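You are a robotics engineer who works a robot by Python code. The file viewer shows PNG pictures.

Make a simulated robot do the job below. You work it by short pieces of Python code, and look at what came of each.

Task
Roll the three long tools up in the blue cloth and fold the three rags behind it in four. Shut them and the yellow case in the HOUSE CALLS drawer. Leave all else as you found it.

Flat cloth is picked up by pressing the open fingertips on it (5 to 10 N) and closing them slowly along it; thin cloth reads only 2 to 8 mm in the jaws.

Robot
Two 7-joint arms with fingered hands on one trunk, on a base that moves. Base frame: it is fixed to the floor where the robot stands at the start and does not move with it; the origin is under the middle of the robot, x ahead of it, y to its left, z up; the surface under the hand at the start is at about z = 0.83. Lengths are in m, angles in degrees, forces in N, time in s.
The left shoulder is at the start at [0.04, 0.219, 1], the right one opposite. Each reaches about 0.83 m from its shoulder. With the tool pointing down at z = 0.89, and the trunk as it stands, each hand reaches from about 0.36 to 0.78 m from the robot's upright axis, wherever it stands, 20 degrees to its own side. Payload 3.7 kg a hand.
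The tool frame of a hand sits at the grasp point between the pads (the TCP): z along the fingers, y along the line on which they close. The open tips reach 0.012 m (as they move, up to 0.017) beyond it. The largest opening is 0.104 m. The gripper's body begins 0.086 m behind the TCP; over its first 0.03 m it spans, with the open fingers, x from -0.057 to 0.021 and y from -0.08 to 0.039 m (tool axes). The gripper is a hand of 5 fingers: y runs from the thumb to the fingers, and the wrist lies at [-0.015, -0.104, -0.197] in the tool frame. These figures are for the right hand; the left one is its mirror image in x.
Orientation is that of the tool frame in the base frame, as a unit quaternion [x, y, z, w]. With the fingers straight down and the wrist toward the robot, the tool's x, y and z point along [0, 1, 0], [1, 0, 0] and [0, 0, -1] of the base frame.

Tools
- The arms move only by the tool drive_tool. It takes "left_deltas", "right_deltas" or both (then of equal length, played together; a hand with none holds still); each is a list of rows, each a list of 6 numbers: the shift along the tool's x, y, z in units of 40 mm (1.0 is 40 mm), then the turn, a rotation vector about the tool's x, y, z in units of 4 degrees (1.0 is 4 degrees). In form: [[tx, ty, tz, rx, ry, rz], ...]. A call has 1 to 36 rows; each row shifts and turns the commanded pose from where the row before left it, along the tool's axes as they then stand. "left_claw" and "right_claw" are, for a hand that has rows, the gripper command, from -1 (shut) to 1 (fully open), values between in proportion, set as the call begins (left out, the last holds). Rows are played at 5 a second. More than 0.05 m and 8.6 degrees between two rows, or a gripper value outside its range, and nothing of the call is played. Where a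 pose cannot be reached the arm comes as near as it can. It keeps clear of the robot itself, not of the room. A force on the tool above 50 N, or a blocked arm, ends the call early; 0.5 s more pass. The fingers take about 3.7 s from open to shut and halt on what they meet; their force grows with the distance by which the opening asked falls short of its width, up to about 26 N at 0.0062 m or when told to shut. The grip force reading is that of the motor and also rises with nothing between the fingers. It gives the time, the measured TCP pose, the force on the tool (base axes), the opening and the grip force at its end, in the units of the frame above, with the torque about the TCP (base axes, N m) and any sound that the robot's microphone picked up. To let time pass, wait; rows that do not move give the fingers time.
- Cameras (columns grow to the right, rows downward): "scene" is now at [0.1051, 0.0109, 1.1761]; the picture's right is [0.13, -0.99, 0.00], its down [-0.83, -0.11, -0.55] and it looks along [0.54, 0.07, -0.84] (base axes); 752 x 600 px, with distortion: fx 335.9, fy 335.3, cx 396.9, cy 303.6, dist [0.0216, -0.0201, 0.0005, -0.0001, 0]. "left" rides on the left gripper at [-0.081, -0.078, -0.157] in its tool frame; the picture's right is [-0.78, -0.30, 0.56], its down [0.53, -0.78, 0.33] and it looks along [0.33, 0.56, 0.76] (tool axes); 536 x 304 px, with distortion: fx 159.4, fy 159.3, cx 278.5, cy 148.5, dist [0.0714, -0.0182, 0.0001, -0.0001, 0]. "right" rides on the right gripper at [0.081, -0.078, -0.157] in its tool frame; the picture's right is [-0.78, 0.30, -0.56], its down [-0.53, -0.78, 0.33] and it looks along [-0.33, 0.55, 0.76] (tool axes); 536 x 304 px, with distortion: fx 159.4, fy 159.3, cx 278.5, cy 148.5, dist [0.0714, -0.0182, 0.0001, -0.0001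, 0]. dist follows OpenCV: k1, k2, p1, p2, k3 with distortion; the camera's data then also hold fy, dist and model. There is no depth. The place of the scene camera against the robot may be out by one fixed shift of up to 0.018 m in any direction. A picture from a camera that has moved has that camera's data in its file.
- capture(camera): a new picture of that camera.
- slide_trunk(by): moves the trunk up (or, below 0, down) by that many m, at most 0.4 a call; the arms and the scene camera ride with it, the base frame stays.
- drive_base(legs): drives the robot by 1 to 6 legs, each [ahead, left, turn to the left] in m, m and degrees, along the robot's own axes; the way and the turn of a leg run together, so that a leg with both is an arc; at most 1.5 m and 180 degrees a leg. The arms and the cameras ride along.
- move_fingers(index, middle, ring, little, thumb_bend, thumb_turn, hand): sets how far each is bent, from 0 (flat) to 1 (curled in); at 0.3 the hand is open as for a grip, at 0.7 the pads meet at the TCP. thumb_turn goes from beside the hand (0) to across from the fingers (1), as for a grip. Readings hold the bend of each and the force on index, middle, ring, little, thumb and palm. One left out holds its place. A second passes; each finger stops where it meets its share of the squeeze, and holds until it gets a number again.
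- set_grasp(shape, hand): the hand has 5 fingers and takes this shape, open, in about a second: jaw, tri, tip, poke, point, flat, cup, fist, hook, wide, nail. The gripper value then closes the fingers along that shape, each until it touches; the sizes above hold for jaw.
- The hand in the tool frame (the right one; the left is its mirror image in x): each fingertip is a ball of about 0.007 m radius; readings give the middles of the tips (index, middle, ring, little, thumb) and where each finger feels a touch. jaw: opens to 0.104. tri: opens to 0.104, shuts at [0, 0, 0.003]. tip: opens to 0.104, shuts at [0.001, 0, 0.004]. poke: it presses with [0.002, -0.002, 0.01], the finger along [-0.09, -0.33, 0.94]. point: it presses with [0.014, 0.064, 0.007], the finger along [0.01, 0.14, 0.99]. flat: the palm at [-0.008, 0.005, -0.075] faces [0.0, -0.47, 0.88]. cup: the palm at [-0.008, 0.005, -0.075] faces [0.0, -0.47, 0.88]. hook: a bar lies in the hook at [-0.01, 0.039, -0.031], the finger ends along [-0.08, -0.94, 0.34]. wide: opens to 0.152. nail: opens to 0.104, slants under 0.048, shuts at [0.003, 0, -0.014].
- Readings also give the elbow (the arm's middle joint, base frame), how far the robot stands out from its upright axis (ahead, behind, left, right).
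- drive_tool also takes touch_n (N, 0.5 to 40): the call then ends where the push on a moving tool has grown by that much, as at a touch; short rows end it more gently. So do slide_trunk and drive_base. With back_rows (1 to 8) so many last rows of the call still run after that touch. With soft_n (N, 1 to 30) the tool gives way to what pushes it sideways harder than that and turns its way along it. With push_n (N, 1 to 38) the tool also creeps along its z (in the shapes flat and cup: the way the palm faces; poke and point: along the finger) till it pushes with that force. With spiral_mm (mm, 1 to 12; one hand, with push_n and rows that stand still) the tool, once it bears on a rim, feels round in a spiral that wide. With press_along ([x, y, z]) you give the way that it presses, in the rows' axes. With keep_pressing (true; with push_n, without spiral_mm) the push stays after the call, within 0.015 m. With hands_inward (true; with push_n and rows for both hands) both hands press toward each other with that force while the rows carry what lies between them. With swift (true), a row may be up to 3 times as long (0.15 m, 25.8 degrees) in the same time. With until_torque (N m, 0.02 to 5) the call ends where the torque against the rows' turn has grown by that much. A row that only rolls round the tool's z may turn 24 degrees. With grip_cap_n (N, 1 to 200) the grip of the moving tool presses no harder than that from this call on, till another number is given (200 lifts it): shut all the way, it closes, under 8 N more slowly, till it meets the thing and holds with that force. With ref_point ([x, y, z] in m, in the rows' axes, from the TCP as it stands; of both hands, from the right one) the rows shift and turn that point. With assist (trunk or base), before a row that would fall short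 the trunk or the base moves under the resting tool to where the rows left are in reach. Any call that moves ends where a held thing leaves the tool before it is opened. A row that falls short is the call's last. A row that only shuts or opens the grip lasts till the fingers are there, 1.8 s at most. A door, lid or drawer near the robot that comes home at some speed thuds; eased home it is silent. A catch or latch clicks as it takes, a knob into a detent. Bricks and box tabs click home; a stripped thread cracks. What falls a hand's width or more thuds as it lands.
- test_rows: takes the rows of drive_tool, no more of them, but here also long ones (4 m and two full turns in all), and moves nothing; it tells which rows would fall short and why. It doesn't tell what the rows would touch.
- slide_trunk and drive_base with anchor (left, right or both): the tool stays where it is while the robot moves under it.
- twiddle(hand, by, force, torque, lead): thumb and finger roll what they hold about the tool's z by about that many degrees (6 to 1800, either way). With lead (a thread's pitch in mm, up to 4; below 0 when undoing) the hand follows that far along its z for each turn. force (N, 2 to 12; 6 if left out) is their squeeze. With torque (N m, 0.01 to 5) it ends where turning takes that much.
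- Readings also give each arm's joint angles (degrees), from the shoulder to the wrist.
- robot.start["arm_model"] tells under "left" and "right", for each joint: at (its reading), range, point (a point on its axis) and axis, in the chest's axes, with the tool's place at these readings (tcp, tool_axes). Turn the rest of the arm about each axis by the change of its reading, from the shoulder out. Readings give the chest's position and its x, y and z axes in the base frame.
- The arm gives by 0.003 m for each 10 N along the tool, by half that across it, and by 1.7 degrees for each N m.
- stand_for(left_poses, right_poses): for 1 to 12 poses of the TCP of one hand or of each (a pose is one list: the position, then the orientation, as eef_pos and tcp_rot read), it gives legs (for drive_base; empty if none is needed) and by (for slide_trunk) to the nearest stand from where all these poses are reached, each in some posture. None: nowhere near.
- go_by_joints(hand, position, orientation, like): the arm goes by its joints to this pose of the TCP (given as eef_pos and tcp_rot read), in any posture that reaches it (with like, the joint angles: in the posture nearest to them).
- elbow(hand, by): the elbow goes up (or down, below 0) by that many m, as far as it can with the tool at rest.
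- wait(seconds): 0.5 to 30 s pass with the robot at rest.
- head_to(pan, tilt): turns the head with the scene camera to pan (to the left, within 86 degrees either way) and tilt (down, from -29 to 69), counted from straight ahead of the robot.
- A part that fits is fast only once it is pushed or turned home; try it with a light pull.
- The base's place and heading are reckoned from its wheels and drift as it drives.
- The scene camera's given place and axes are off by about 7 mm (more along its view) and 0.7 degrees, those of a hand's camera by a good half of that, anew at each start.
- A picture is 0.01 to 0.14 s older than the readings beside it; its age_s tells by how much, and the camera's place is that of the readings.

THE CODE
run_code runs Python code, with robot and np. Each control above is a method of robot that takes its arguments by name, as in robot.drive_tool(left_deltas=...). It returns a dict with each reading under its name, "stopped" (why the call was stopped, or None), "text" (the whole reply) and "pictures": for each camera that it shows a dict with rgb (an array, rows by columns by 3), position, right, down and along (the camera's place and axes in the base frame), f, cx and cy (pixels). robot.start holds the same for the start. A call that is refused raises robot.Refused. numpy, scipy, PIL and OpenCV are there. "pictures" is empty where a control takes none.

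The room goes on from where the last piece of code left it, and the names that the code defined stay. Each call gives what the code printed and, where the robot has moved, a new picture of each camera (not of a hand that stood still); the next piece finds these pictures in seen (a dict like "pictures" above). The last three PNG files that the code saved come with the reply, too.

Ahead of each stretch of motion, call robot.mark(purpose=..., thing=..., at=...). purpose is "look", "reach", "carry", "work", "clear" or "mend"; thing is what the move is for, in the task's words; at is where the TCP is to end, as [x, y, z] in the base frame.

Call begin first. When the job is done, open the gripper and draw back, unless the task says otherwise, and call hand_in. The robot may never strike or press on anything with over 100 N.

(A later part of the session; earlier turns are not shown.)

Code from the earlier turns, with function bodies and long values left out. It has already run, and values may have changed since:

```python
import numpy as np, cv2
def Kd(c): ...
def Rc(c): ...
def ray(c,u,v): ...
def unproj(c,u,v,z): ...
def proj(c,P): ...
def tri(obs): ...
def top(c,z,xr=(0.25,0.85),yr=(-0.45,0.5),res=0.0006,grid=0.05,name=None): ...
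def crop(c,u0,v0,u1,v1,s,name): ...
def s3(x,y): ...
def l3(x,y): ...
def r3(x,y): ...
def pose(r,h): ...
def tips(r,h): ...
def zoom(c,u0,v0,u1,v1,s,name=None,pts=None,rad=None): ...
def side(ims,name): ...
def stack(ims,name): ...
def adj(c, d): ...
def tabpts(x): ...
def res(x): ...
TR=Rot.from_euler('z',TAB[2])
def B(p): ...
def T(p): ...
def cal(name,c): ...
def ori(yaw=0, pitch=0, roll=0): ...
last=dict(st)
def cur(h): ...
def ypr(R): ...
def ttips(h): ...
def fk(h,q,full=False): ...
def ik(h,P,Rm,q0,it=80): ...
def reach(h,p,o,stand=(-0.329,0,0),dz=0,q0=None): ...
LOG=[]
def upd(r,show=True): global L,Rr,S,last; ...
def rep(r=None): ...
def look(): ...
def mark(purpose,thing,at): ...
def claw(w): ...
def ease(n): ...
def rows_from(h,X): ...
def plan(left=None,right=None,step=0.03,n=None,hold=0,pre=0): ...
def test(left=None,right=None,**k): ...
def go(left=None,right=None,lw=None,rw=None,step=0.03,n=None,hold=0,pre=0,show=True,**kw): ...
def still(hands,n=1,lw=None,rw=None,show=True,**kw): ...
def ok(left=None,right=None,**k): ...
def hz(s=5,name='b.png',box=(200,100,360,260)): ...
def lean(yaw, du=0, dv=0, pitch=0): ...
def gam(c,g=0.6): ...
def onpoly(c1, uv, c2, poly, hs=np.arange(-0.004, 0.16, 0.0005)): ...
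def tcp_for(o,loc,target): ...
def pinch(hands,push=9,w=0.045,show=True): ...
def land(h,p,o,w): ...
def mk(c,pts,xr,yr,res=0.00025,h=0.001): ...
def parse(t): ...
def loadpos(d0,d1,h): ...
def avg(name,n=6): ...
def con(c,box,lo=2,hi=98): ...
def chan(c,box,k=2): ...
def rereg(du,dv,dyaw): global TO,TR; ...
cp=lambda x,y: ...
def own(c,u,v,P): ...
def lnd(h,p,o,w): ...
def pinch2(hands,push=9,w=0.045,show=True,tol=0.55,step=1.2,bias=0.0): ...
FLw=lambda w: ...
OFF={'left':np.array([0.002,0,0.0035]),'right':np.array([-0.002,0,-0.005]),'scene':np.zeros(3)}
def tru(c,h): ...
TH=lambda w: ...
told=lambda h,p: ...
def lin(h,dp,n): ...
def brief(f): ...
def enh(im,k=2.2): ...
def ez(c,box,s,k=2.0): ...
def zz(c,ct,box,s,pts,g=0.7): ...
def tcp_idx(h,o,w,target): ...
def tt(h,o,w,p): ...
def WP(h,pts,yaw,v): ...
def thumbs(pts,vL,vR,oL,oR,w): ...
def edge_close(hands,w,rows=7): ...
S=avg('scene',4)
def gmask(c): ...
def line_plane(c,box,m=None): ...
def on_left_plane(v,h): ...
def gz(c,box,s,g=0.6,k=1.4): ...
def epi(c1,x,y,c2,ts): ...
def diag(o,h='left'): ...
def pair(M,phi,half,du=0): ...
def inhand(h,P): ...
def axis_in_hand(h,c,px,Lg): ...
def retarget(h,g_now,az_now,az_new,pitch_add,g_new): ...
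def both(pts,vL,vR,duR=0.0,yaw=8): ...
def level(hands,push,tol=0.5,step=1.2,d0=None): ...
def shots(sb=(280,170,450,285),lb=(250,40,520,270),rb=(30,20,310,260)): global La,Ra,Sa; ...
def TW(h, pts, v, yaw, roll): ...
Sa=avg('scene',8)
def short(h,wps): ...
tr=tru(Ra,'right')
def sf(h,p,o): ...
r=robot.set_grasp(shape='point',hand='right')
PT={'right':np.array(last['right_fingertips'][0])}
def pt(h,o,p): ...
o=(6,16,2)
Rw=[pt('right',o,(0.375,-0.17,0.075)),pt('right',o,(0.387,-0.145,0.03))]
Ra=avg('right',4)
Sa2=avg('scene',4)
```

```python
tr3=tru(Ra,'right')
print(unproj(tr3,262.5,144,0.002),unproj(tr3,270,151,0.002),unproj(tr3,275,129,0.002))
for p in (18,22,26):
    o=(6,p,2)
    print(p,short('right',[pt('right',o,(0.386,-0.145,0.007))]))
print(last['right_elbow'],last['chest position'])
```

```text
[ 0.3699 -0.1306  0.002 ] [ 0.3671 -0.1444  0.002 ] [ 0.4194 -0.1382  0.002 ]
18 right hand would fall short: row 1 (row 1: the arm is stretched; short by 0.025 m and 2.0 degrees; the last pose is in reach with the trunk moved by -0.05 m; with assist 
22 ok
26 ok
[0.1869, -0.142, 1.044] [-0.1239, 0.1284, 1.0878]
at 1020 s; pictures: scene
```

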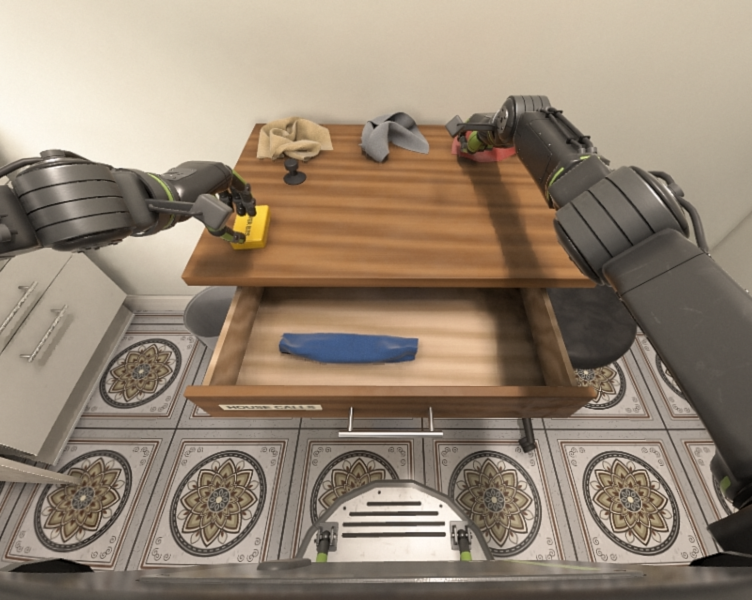

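```python
o=(6,22,2)
go(None,[pt('right',o,(0.384,-0.143,0.013))],n=3,show=False)
def down(h): return {'press_along':[float(a) for a in cur(h)[1].inv().apply([0,0,-1])]}
mark('work','red rag',(-0.05,0.02,0.0))
still(['right'],n=3,push_n=4,**down('right'))
print(ttips('right')+OFF['right'],last.get('right_touch'))
z0=(ttips('right')+OFF['right'])[0,2]
Rw=[pt('right',(8,18,2),(0.30,-0.105,z0)),pt('right',(12,10,2),(0.15,-0.03,z0)),pt('right',(16,5,2),(0.03,0.025,z0))]
print(short('right',Rw))
```

```text
t1023.3 L [0.0283 0.2245 0.0867] [-8.2 17.8 -2.2] F [-0.1  0.9  0. ] w 0.0289 g 0.0 ff [0.1, 0.0, 0.0, 0.0, 0.0, 0.0] q [ 100   68 -104  128   39  -54   72]
 t1023.3 R [ 0.3293 -0.1639 -0.0116] [ 6.4 21.8  1.9] F [-0.3 -0.6  1.1] w 0.0 g 0.1 ff [0.0, 0.0, 0.1, 0.1, 0.0, 0.0] q [ 71   8 -54  25  44 -27  12]
   left_mean force : [0.09, 0.87, -0.04]
   right_mean force : [-0.25, -0.61, 0.21]
   right joints allow a turn about the tool's z of : [0.0, 0.0]
[[ 0.3835 -0.1445  0.0078]
 [ 0.3012 -0.1785  0.0339]
 [ 0.2996 -0.1941  0.038 ]
 [ 0.2976 -0.2067  0.0407]
 [ 0.3444 -0.1448  0.0212]] [[0.0092, 0.0259, 0.011], [-0.0143, 0.0229, 0.0112], None, None, None]
ok
at 1023 s; pictures: scene, right
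```

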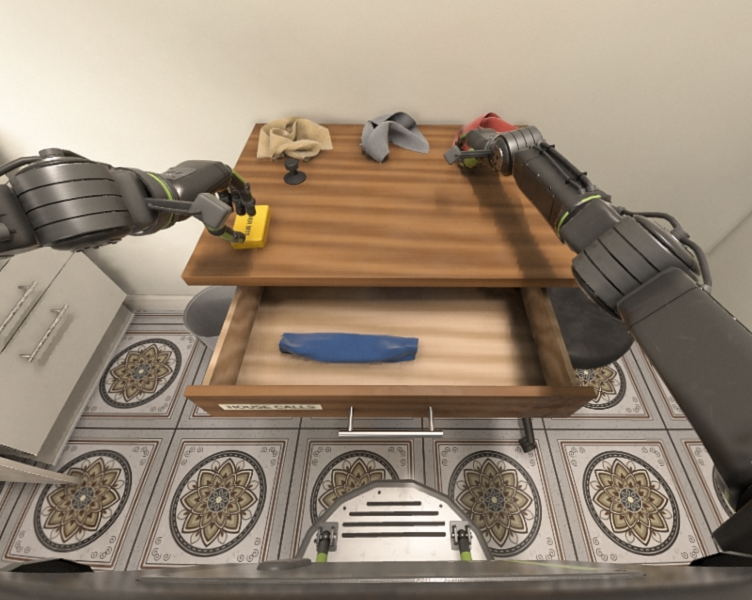

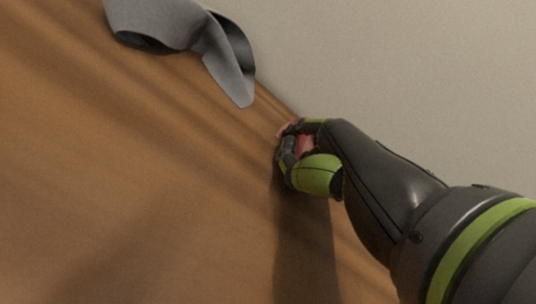

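```python
go(None,Rw,n=22,pre=3,push_n=4,**down('right'))
print(ttips('right')+OFF['right'])
Ra=avg('right',4);Sa=avg('scene',4);La=avg('left',4)
gz(Sa,(340,150,540,290),8,0.8,1.4).save('s.png')
gz(La,(330,20,536,200),8,0.8,1.4).save('l.png')
```

```text
t1028.8 L [0.0285 0.2244 0.0866] [-8.2 17.8 -2.2] F [0.  0.9 0. ] w 0.0289 g 0.0 ff [0.1, 0.1, 0.1, 0.0, 0.0, 0.1] q [ 100   68 -104  127   39  -54   72]
 t1028.8 R [-0.0253 -0.0059  0.0017] [15.7  5.4  2.1] F [ 0.5 -0.8  1.2] w 0.0 g 0.1 ff [1.6, 0.0, 0.0, 0.0, 0.0, 0.0] q [ 47  21 -59 120  22 -94  54]
   right_touch : [[0.0135, 0.0641, 0.0048], None, None, None, None]
   right joints allow a turn about the tool's z of : [30.0, -230.0]
[[ 0.0312  0.025   0.0048]
 [-0.0357 -0.0207  0.0529]
 [-0.0334 -0.0359  0.0577]
 [-0.0323 -0.0484  0.0612]
 [-0.0043  0.0186  0.0276]]
at 1029 s; pictures: scene, right, s.png, l.png
```

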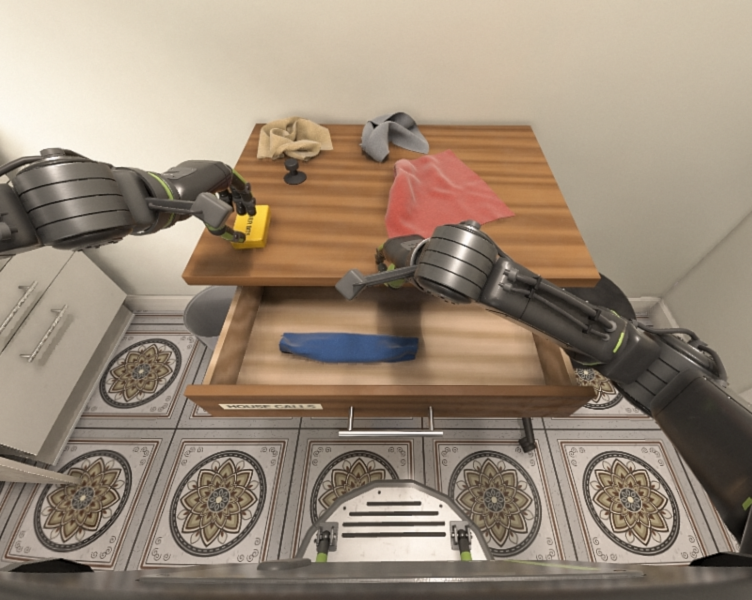

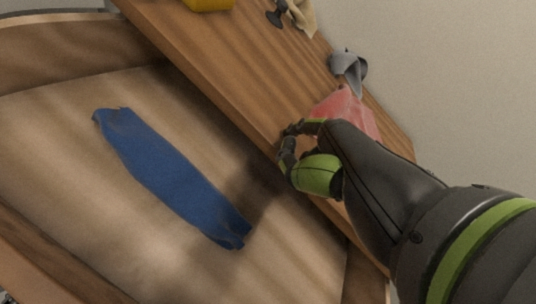

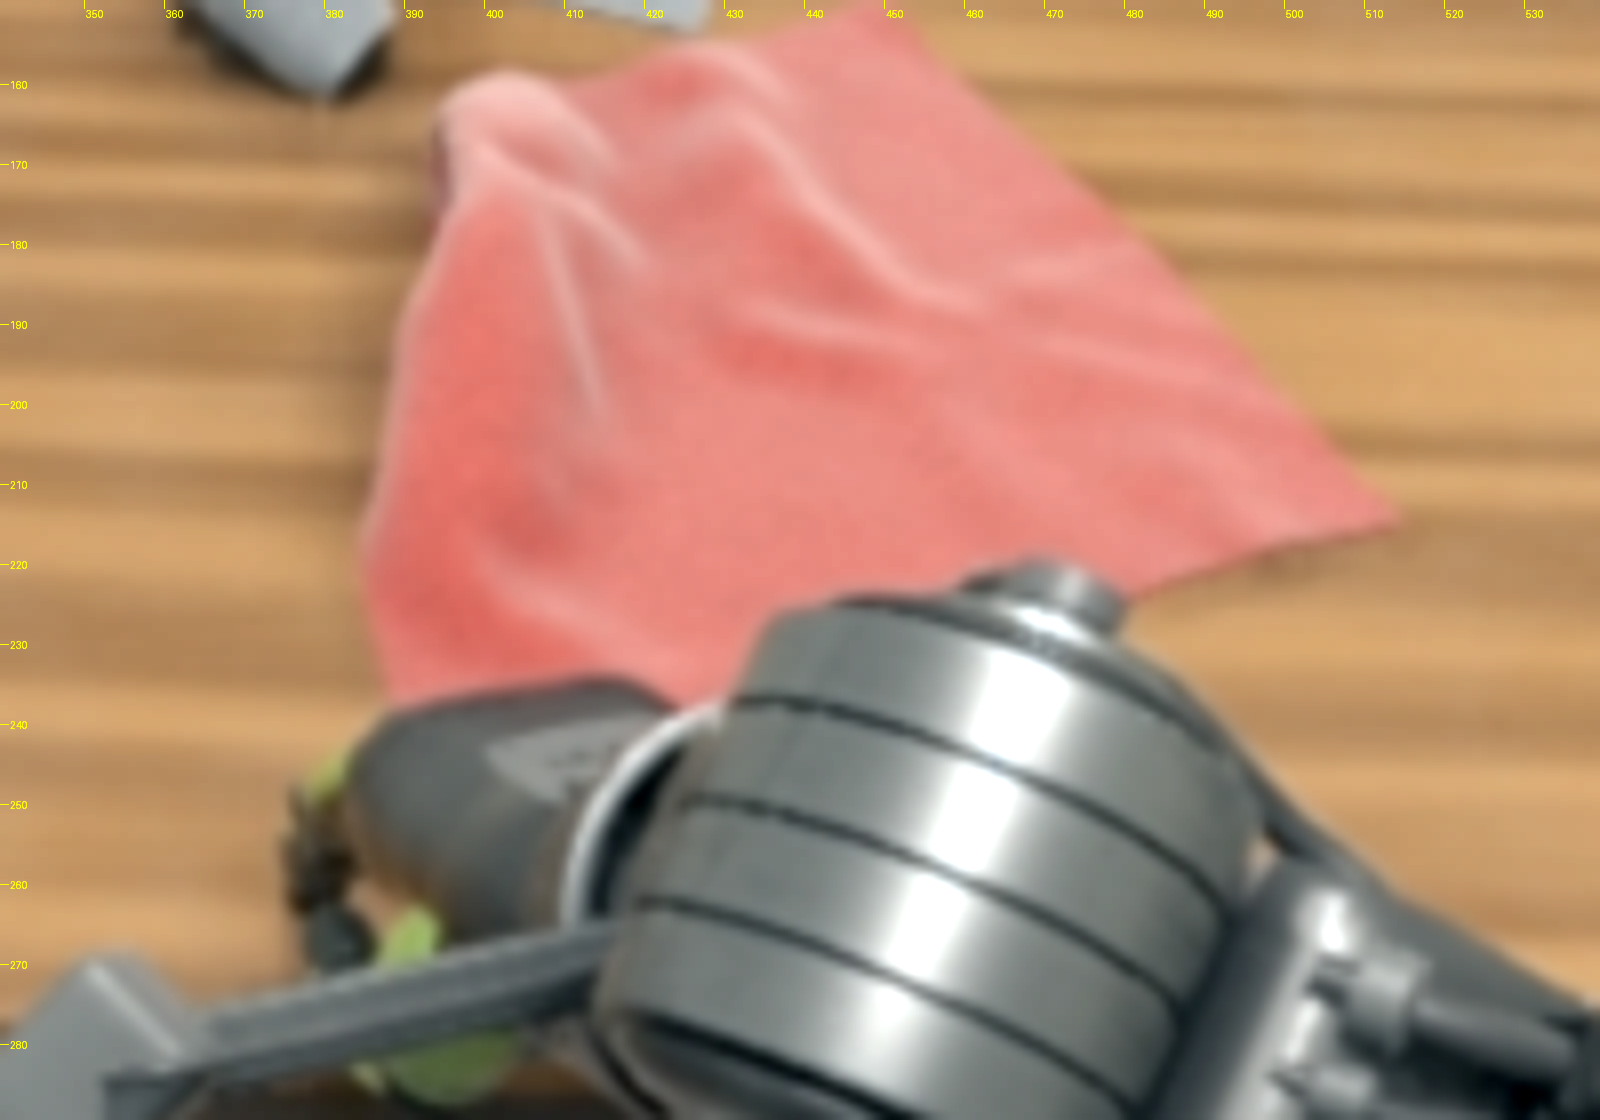

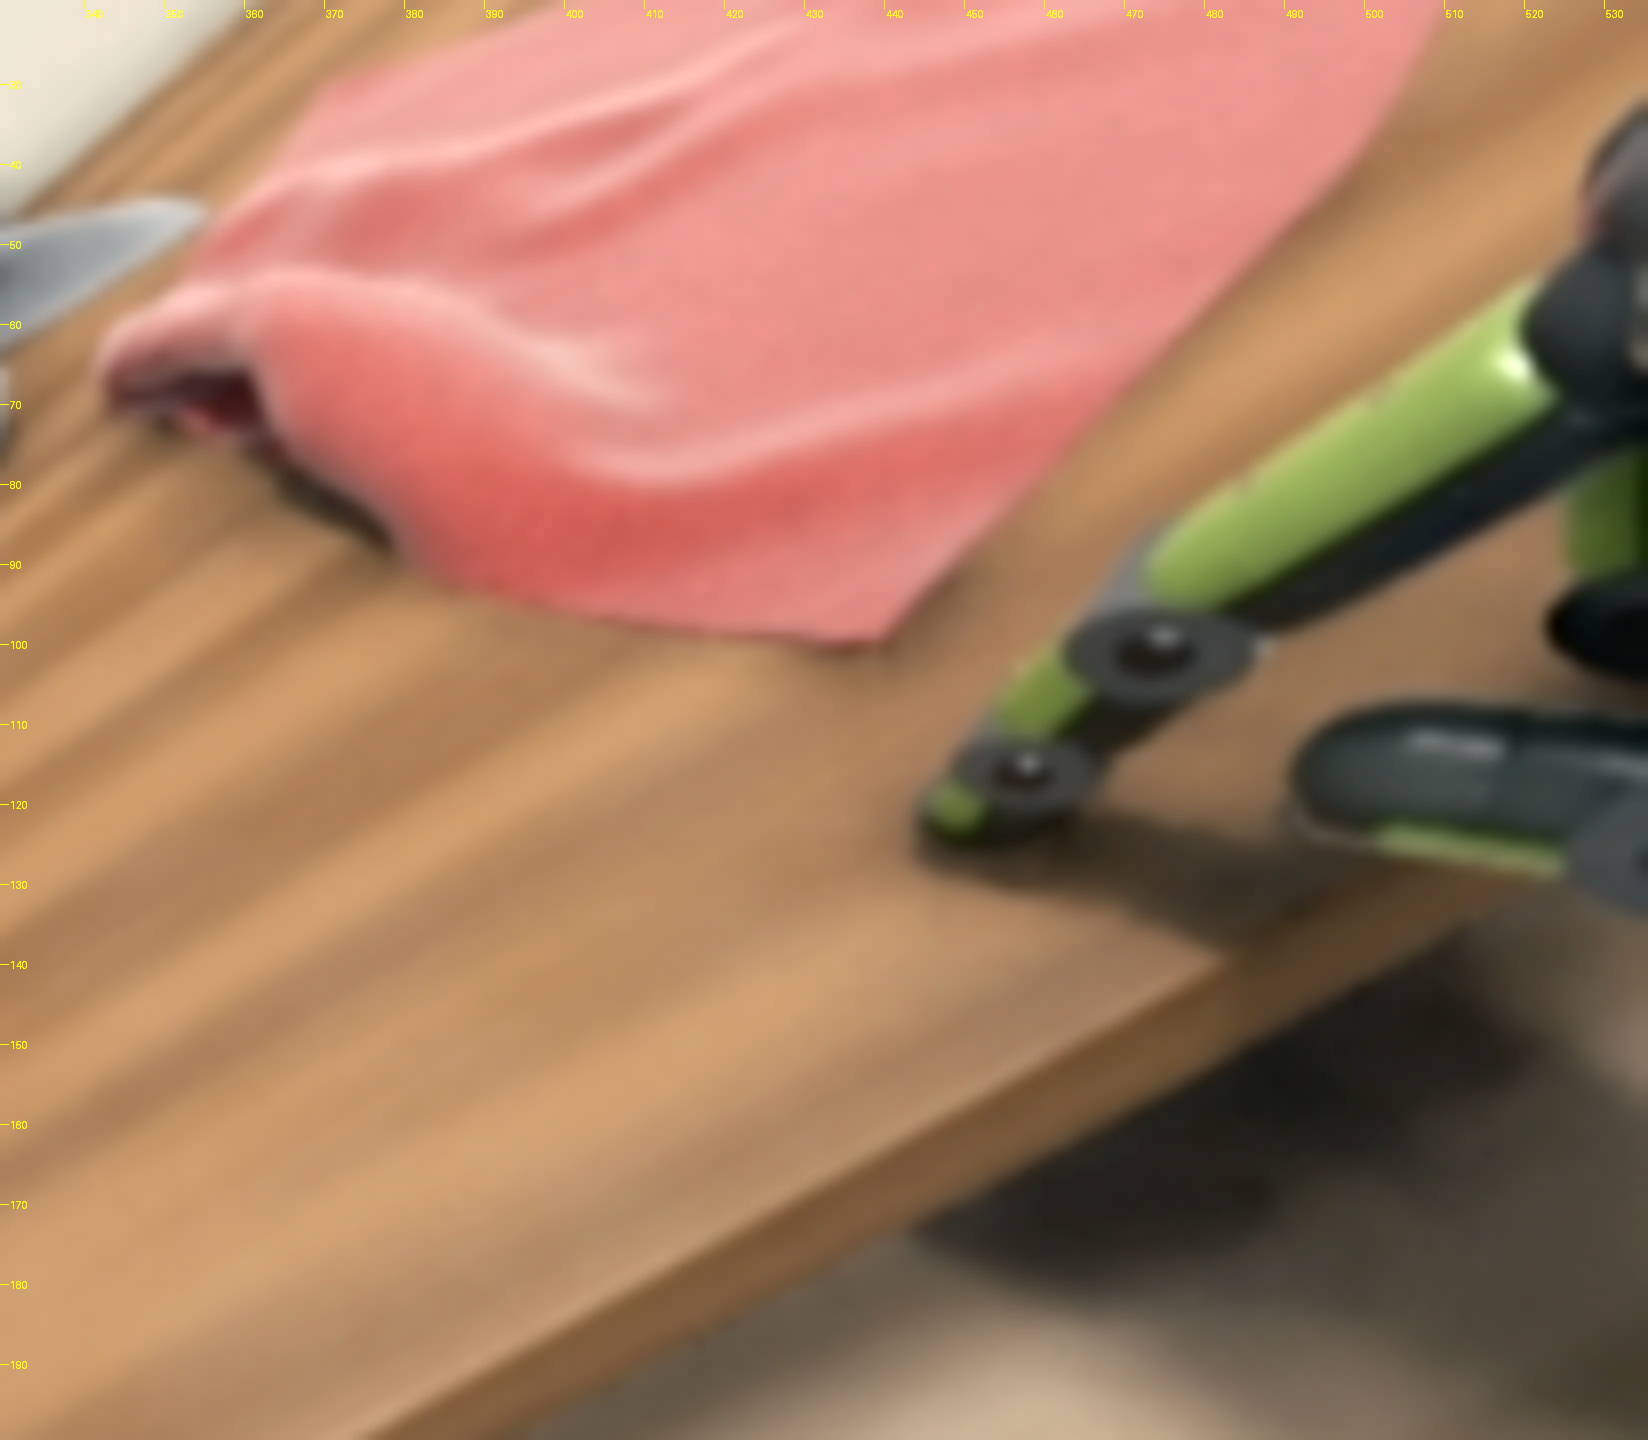

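```python
tl=tru(La,'left')
print('NL',unproj(tl,439,99.5,0.002))
print('NR',unproj(Sa,514.5,214.5,0.002),'FR',unproj(Sa,451,150,0.002))
print('edge',unproj(tl,385,92,0.002),unproj(Sa,385,222,0.002),unproj(tl,500,38,0.002))
top(gam(Sa,0.8),0.002,(-0.02,0.42),(-0.3,0.12),res=0.0004,grid=0.05,name='t.png')
print(last['right_elbow'])
```

```text
NL [0.0702 0.0003 0.002 ]
NR [ 0.1578 -0.2371  0.002 ] FR [ 0.3839 -0.1358  0.002 ]
edge [0.1463 0.0154 0.002 ] [0.1343 0.0142 0.002 ] [ 0.0991 -0.1096  0.002 ]
[0.086, -0.231, 0.8908]
at 1029 s; pictures: t.png
```

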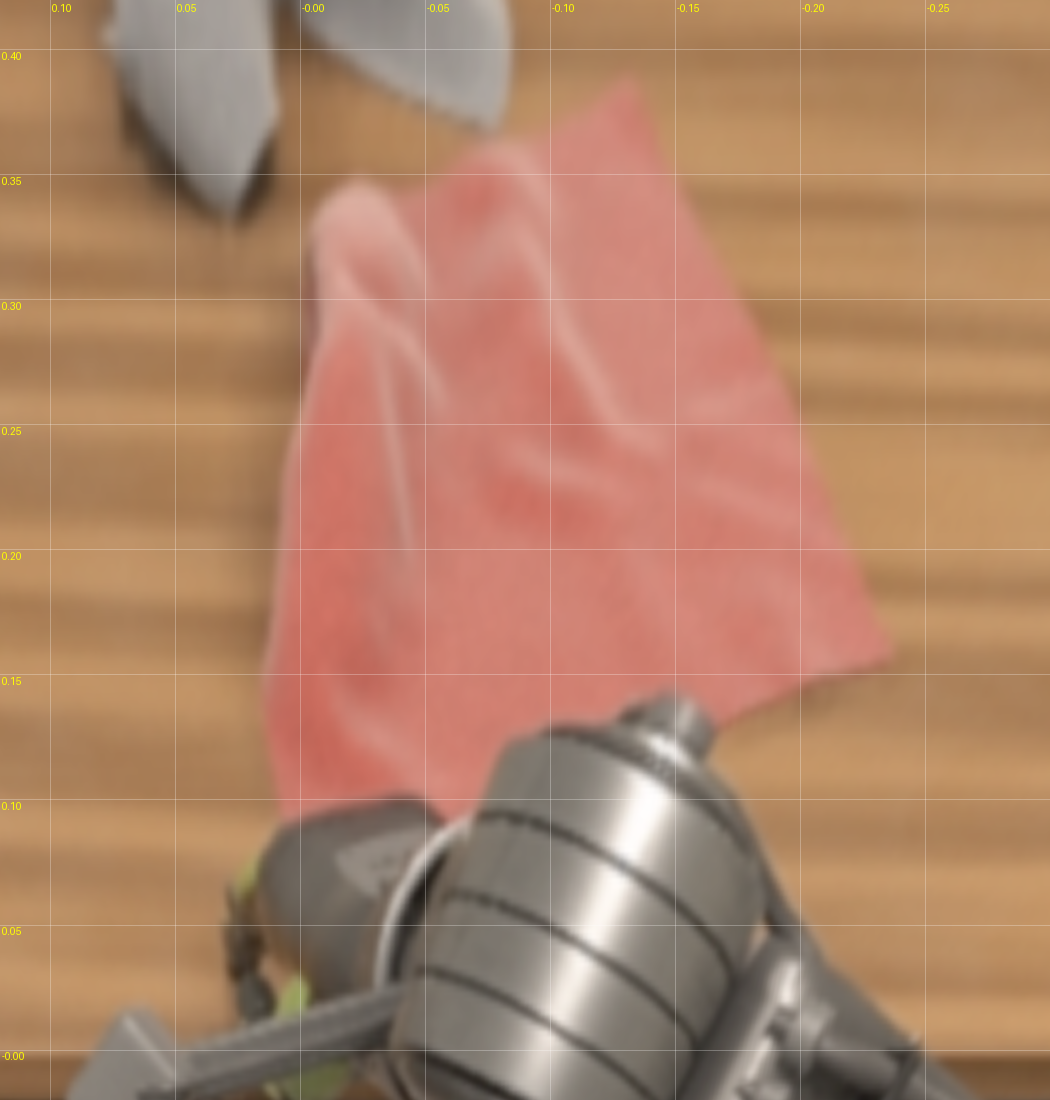

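```python
mark('reach','red rag',(0.19,-0.215,0.04))
p,R=cur('right')
Rw=[(p+[0.005,-0.005,0.035],(16,6,2)),((0.06,-0.12,0.075),(12,18,1))]
if ok(None,Rw): go(None,Rw,step=0.035)
print(last['right_elbow'])
if last['right_elbow'][2]<1.0:
    r=robot.elbow(hand='right',by=0.16); upd(r); print(last['right_elbow'])
r=robot.set_grasp(shape='jaw',hand='right'); upd(r)
look()
top(gam(S,0.8),0.002,(-0.02,0.42),(-0.3,0.12),res=0.0004,grid=0.05,name='t.png')
```

```text
t1031.8 L [0.0285 0.2241 0.0867] [-8.2 17.8 -2.2] F [-0.1  1.  -0.1] w 0.0289 g 0.1 ff [0.1, 0.1, 0.0, 0.0, 0.0, 0.0] q [ 100   68 -104  127   39  -54   72]
 t1031.8 R [ 0.0611 -0.1189  0.0736] [12.1 17.8  0.8] F [-0.2 -0.6 -0.2] w 0.0961 g 0.0 ff [0.1, 0.1, 0.1, 0.1, 0.0, 0.0] q [ 49  37 -46 119  27 -80  45]
   right joints allow a turn about the tool's z of : [50.0, -220.0]
[0.052, -0.3049, 0.9271]
 t1033.6 L [0.0285 0.2239 0.0866] [-8.2 17.8 -2.2] F [-0.2  1.1  0.2] w 0.0289 g 0.1 ff [0.1, 0.1, 0.0, 0.0, 0.1, 0.1] q [ 100   68 -104  127   39  -54   72]
 t1033.6 R [ 0.0619 -0.1189  0.0737] [12.  17.8  0.9] F [-0.1 -0.9  0.1] w 0.0961 g 0.1 ff [0.1, 0.0, 0.1, 0.1, 0.0, 0.0] q [ 91  48 -97 119  35 -62  77]
[0.064, -0.3511, 1.0891]
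 t1034.5 L [0.0284 0.2239 0.0867] [-8.2 17.8 -2.2] F [-0.3  1.1  0.3] w 0.0289 g 0.0 ff [0.0, 0.0, 0.0, 0.0, 0.0, 0.1] q [ 100   68 -104  127   39  -54   72]
 t1034.5 R [ 0.0619 -0.1187  0.0735] [12.  17.8  0.9] F [-0.1 -0.8  0.2] w 0.0959 g 0.0 ff [0.0, 0.1, 0.0, 0.1, 0.1, 0.1] q [ 91  48 -96 119  35 -62  77]
at 1035 s; pictures: scene, right, t.png
```

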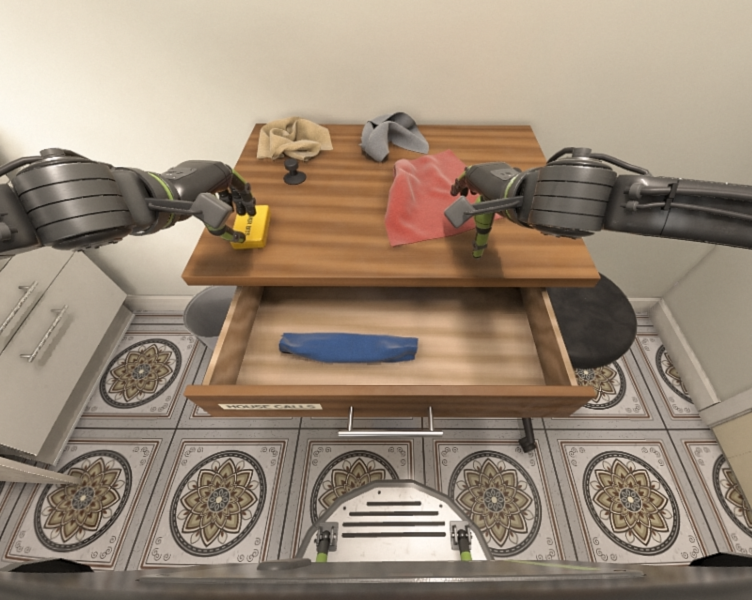

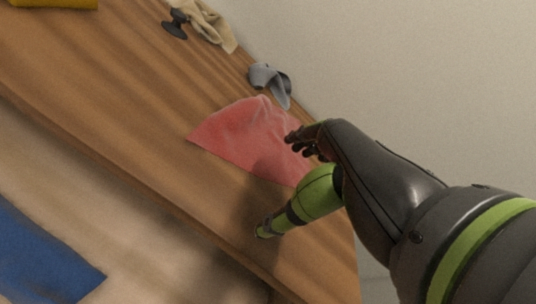

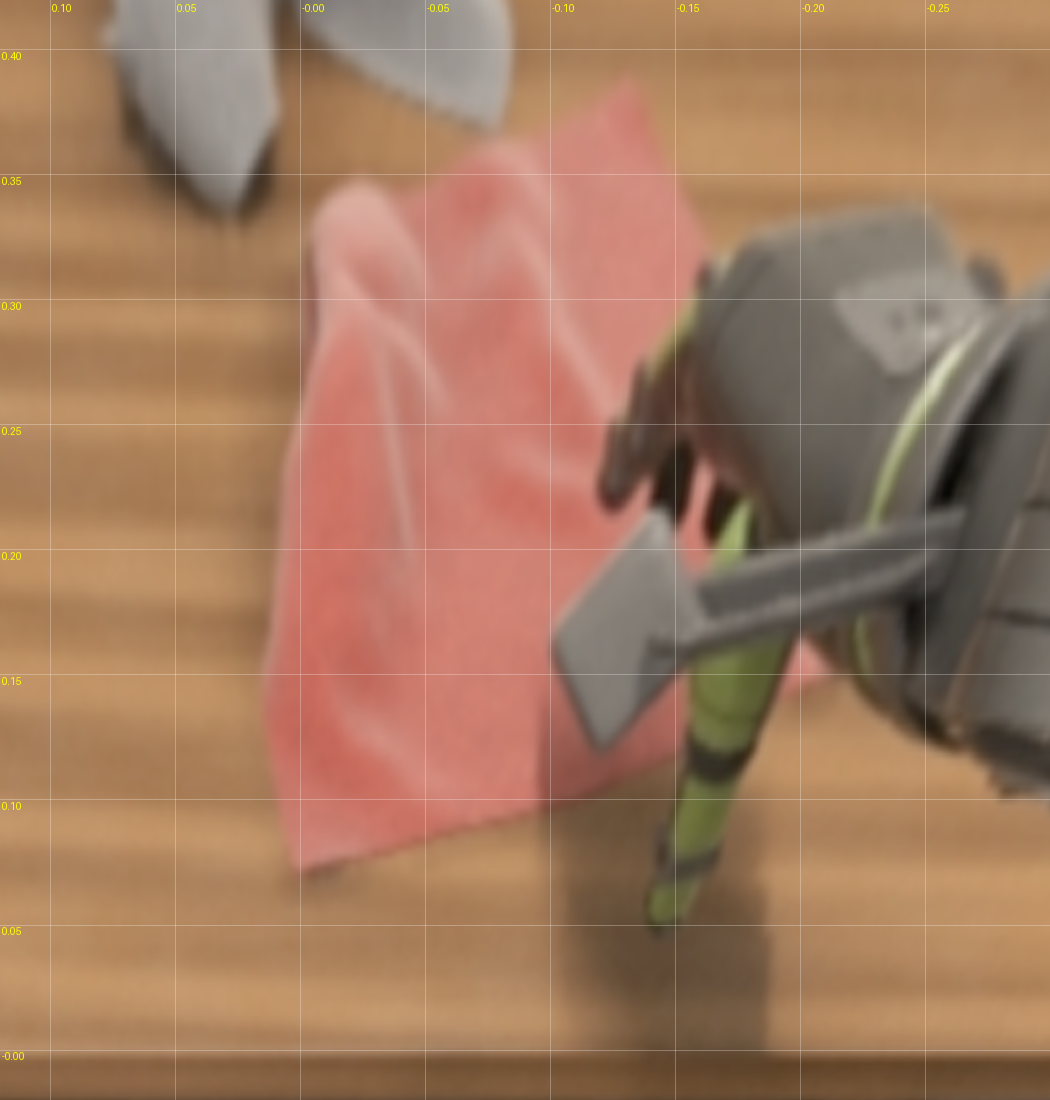

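```python
w=0.05
def th(h,o,p,w=0.05): return (tt(h,o,w,p),o)
oL=(-10,30,0);oR=(10,30,0)
PL=(0.091,-0.007);PR=(0.171,-0.219)
Lw=[th('left',(-10,26,-1),(0.05,0.09,0.06)),th('left',oL,(*PL,0.035)),th('left',oL,(*PL,0.012))]
Rw=[th('right',(10,26,0),(0.12,-0.19,0.055)),th('right',oR,(*PR,0.035)),th('right',oR,(*PR,0.012))]
if ok(Lw,Rw):
    mark('reach','red rag',Lw[-1][0])
    go(Lw,Rw,lw=w,rw=w,step=0.03,show=False)
    still(['left','right'],n=4,push_n=4,**down('left'))
for h in ['left','right']: print((ttips(h)+OFF[h])[4])
La=avg('left',3);Ra=avg('right',3)
side([gz(La,(230,130,350,250),7,0.8,1.4),gz(Ra,(200,130,320,250),7,0.7,1.4)],'r.png')
```

```text
t1041.7 L [ 0.115  -0.0117  0.0233] [-9.7 29.8 -0.2] F [-0.6  1.6  2.6] w 0.0483 g 0.0 ff [0.0, 0.0, 0.0, 0.0, 0.5, 0.0] q [  83   21 -102  101   10  -68   96]
 t1041.7 R [ 0.1982 -0.2159  0.0342] [10.  30.   0.1] F [-0.6 -0.7  3.9] w 0.0494 g 0.1 ff [0.1, 0.0, 0.0, 0.1, 0.0, 0.0] q [ 80  49 -94  91  18 -34  76]
   left_mean force : [-0.1, 1.38, 0.94]
   left_touch : [None, None, None, None, [-0.0037, -0.035, 0.0124]]
   right_mean force : [-0.54, -0.64, 2.49]
   left joints allow a turn about the tool's z of : [240.0, -120.0]
   right joints allow a turn about the tool's z of : [170.0, -120.0]
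[ 0.091  -0.0075  0.0078]
[ 0.1699 -0.2201  0.011 ]
at 1042 s; pictures: scene, right, left, r.png
```

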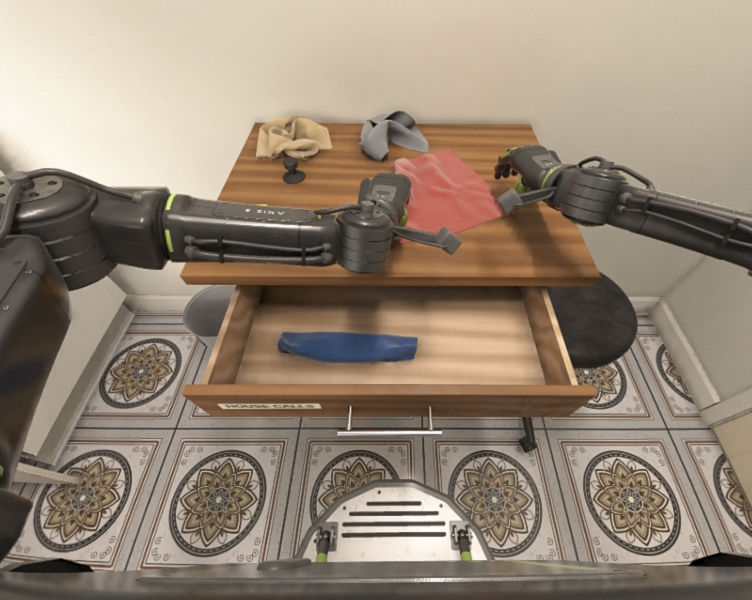

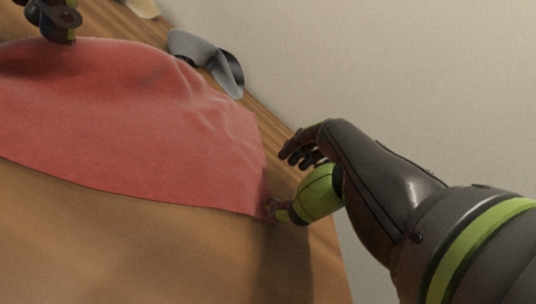

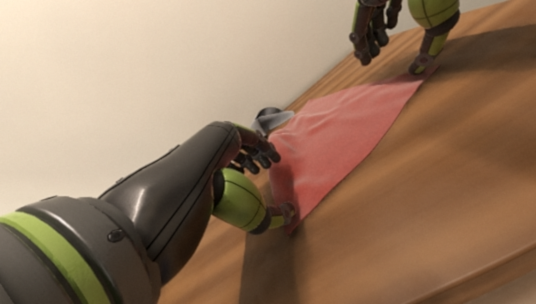

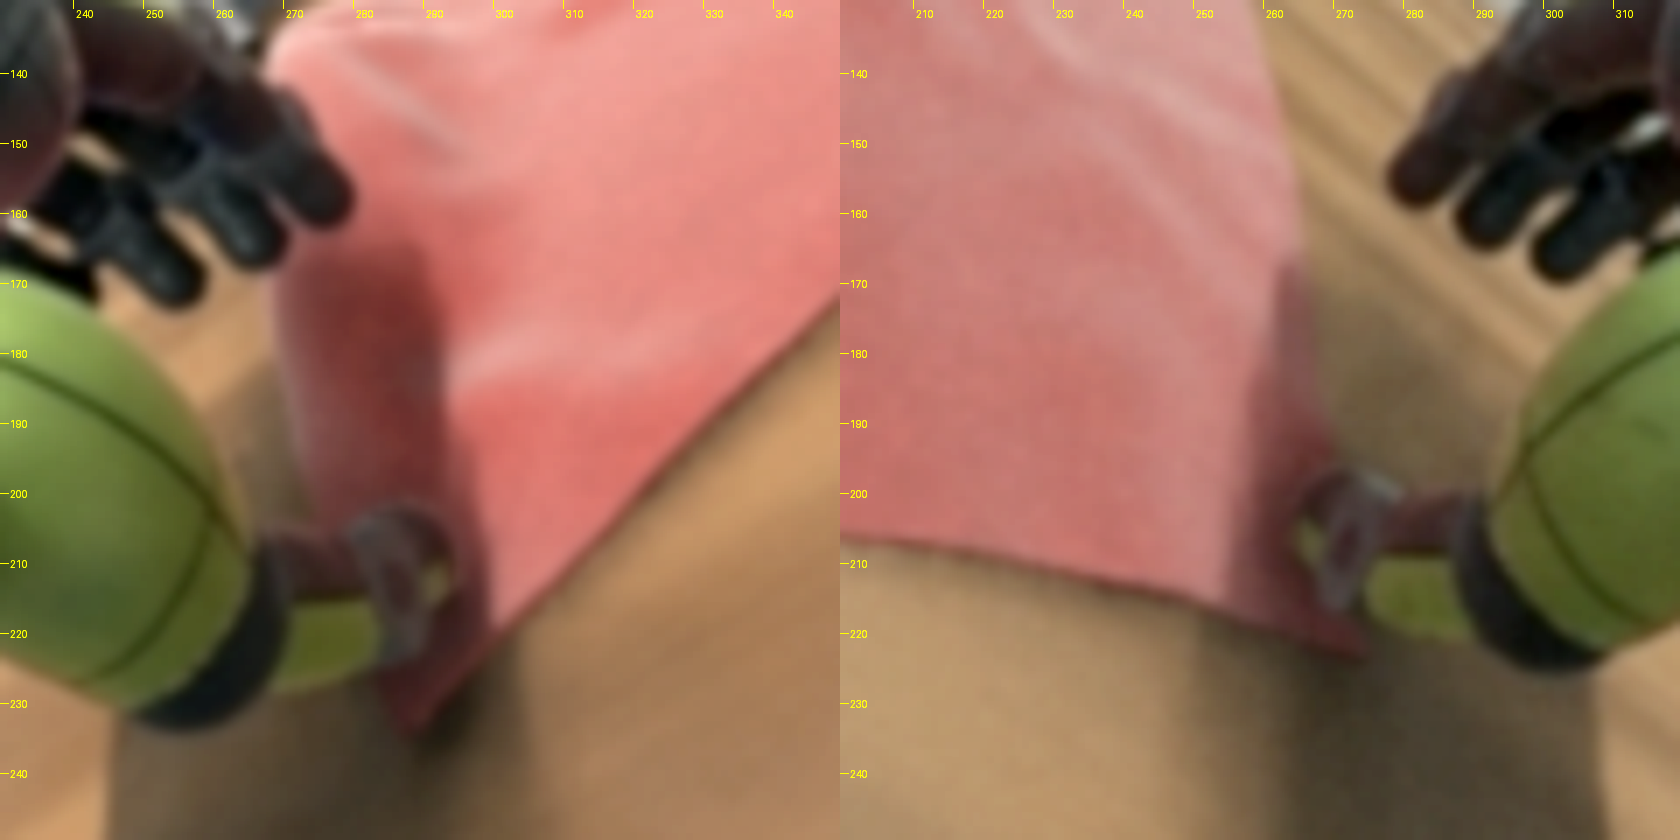

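```python
def thumb_now(h): return (ttips(h)+OFF[h])[4]
def tdrag(ends,n,push=4):
    a={}
    for h,e in ends.items():
        d=np.r_[np.array(e)-thumb_now(h)[:2],0]; R=cur(h)[1]; s=np.diff(np.r_[0,ease(n)])
        a[h+'_deltas']=[[float(x) for x in R.inv().apply(d*k)/0.04]+[0,0,0] for k in s]
    r=robot.drive_tool(**a,push_n=push,**down(list(ends)[0])); LOG.append(r['text']); upd(r)
    for h in ends: print(h,thumb_now(h))
mark('work','red rag',(0.03,0.03,0.025))
tdrag({'left':(0.004,0.035),'right':(0.004,-0.191)},14)
Sa=avg('scene',3);La=avg('left',3);Ra=avg('right',3)
side([gz(La,(230,130,350,250),7,0.8,1.4),gz(Ra,(200,130,320,250),7,0.7,1.4)],'r.png')
top(gam(Sa,0.8),0.002,(-0.06,0.32),(-0.3,0.12),res=0.0004,grid=0.05,name='t.png')
```

```text
t1044.9 L [0.0295 0.0307 0.0246] [-9.8 29.8 -0.4] F [0.8 1.1 4.5] w 0.0508 g 0.0 ff [0.0, 0.0, 0.1, 0.0, 1.6, 0.0] q [  80   31 -103  123    5  -80   98]
 t1044.9 R [ 0.0333 -0.1874  0.0332] [10.1 30.  -0.3] F [ 0.7 -0.7  3.2] w 0.051 g 0.0 ff [0.0, 0.0, 0.0, 0.0, 0.1, 0.0] q [ 69  63 -89 129   4 -57  84]
   left_touch : [None, None, None, None, [-0.0028, -0.0369, 0.0125]]
   left joints allow a turn about the tool's z of : [240.0, -50.0]
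   right joints allow a turn about the tool's z of : [70.0, -60.0]
left [0.0041 0.0351 0.0091]
right [ 0.0035 -0.1926  0.009 ]
at 1045 s; pictures: scene, right, left, r.png, t.png
```

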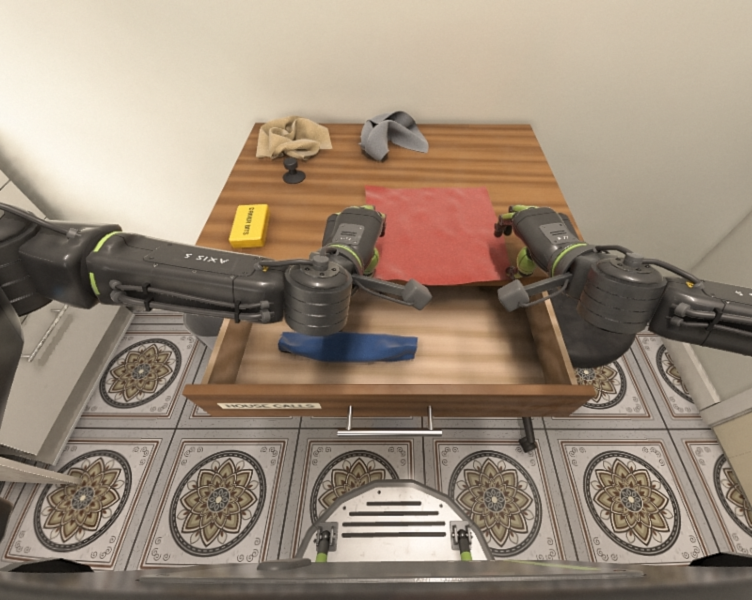

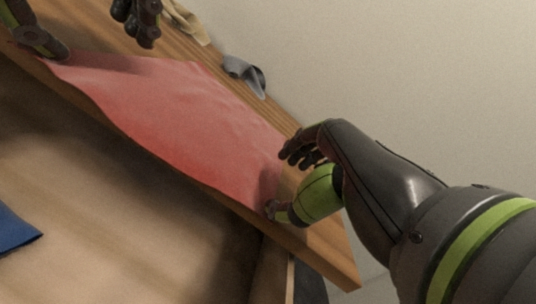

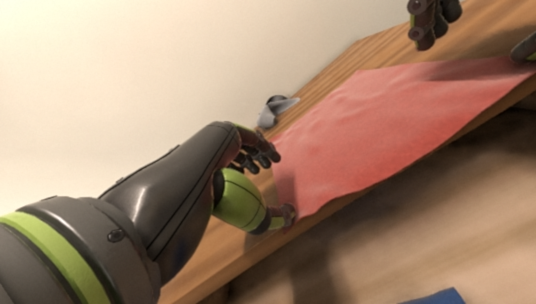

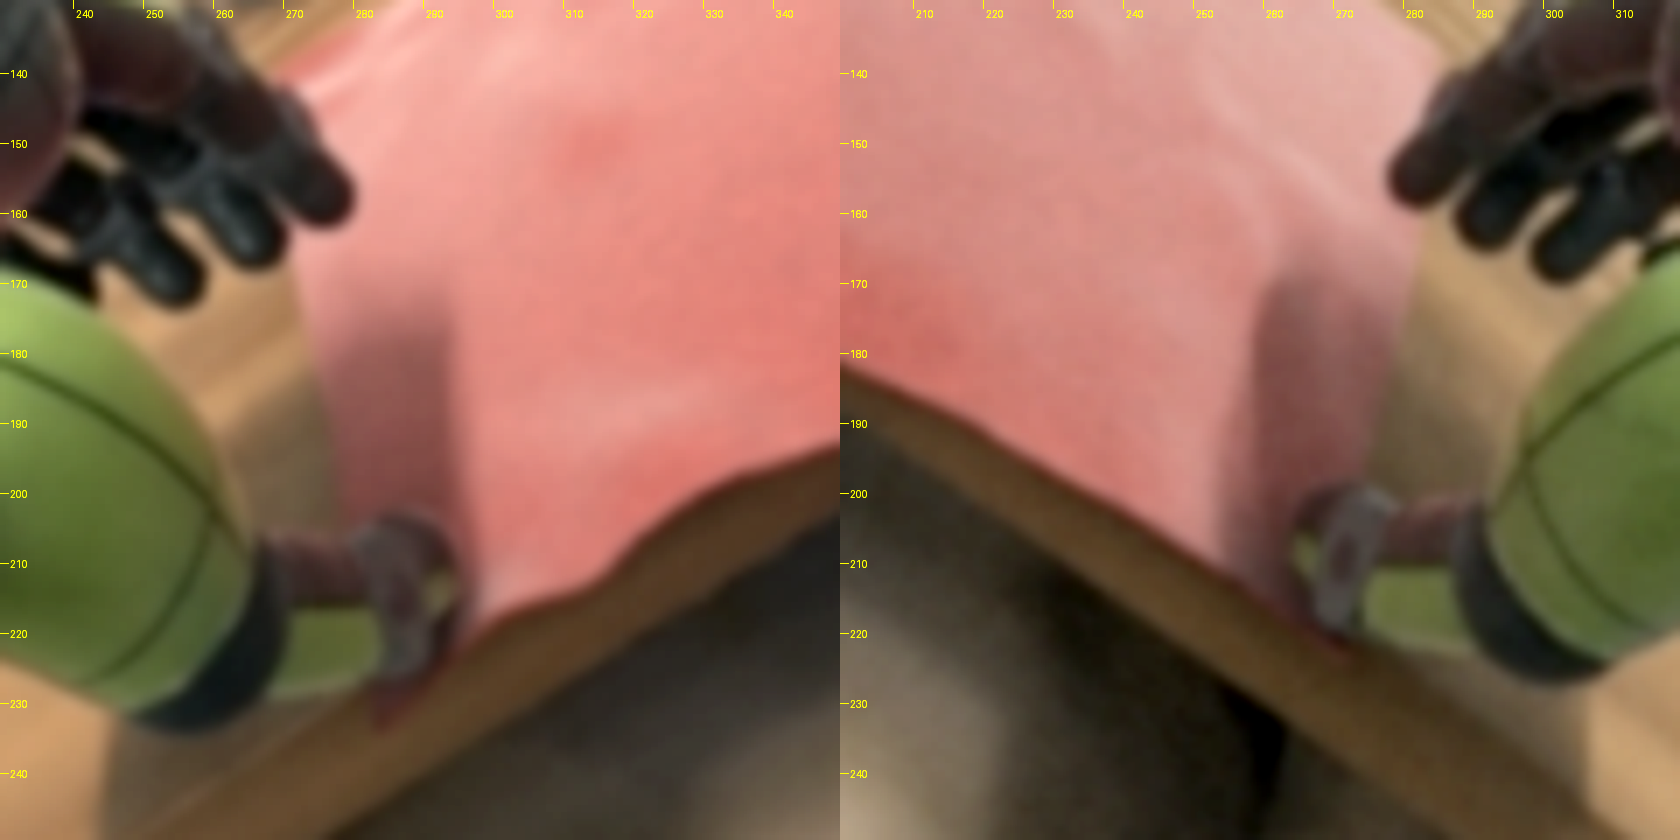

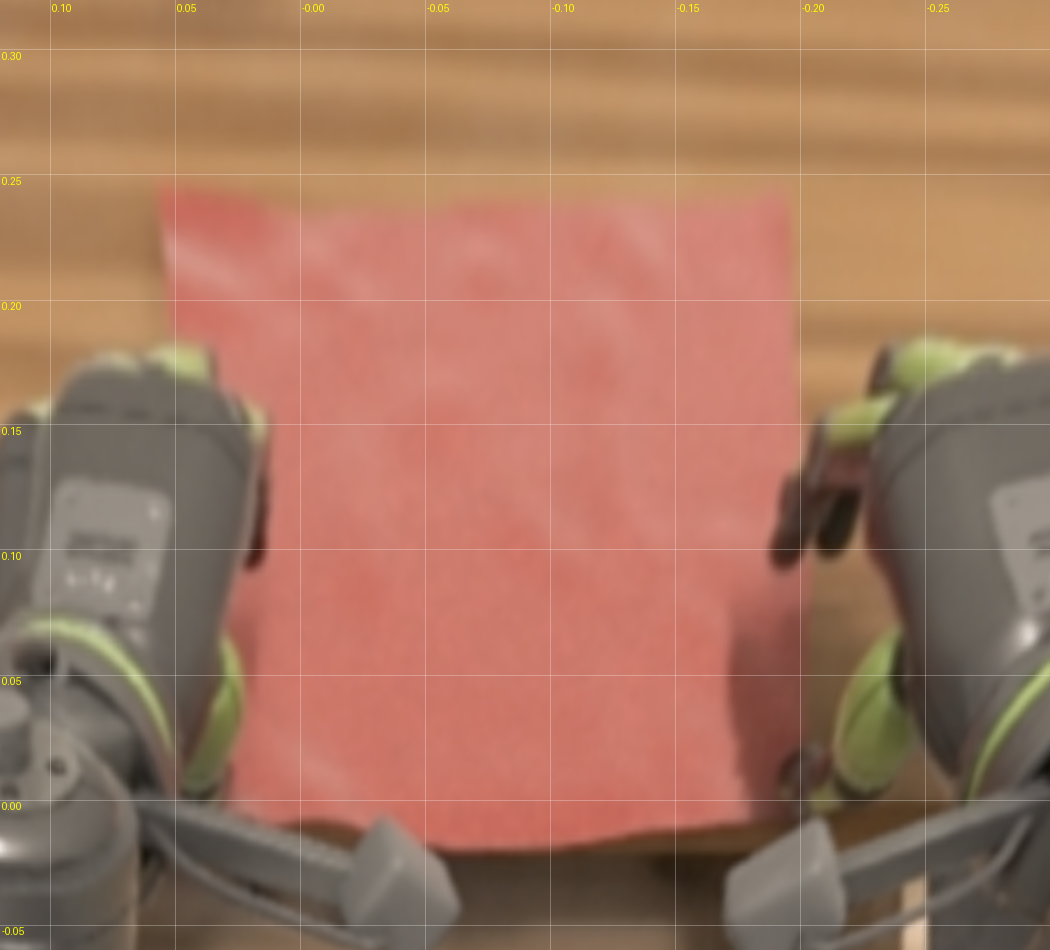

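```python
tl,tr=tru(La,'left'),tru(Ra,'right')
for z in (0.002,-0.003):
    print(z,'L',unproj(tl,283,234,z),'R',unproj(tr,272.5,223.5,z),'L from R',unproj(tr,37,56,z))
print('table edge check',unproj(tl,260,243,0),unproj(tr,290,228,0))
print(tri([(tl,283,234),(tr,37,56)]))
gz(Ra,(0,10,140,130),10,0.7,1.4).save('r.png')
```

```text
0.002 L [-0.0116  0.0506  0.002 ] R [-0.0057 -0.205   0.002 ] L from R [0.0023 0.035  0.002 ]
-0.003 L [-0.0071  0.0537 -0.003 ] R [-0.0008 -0.208  -0.003 ] L from R [ 0.0075  0.0418 -0.003 ]
table edge check [-0.0026  0.0828  0.    ] [ 0.0057 -0.2302  0.    ]
(array([ 0.0234,  0.0702, -0.027 ]), [0.0067, 0.0067])
at 1045 s; pictures: r.png
```

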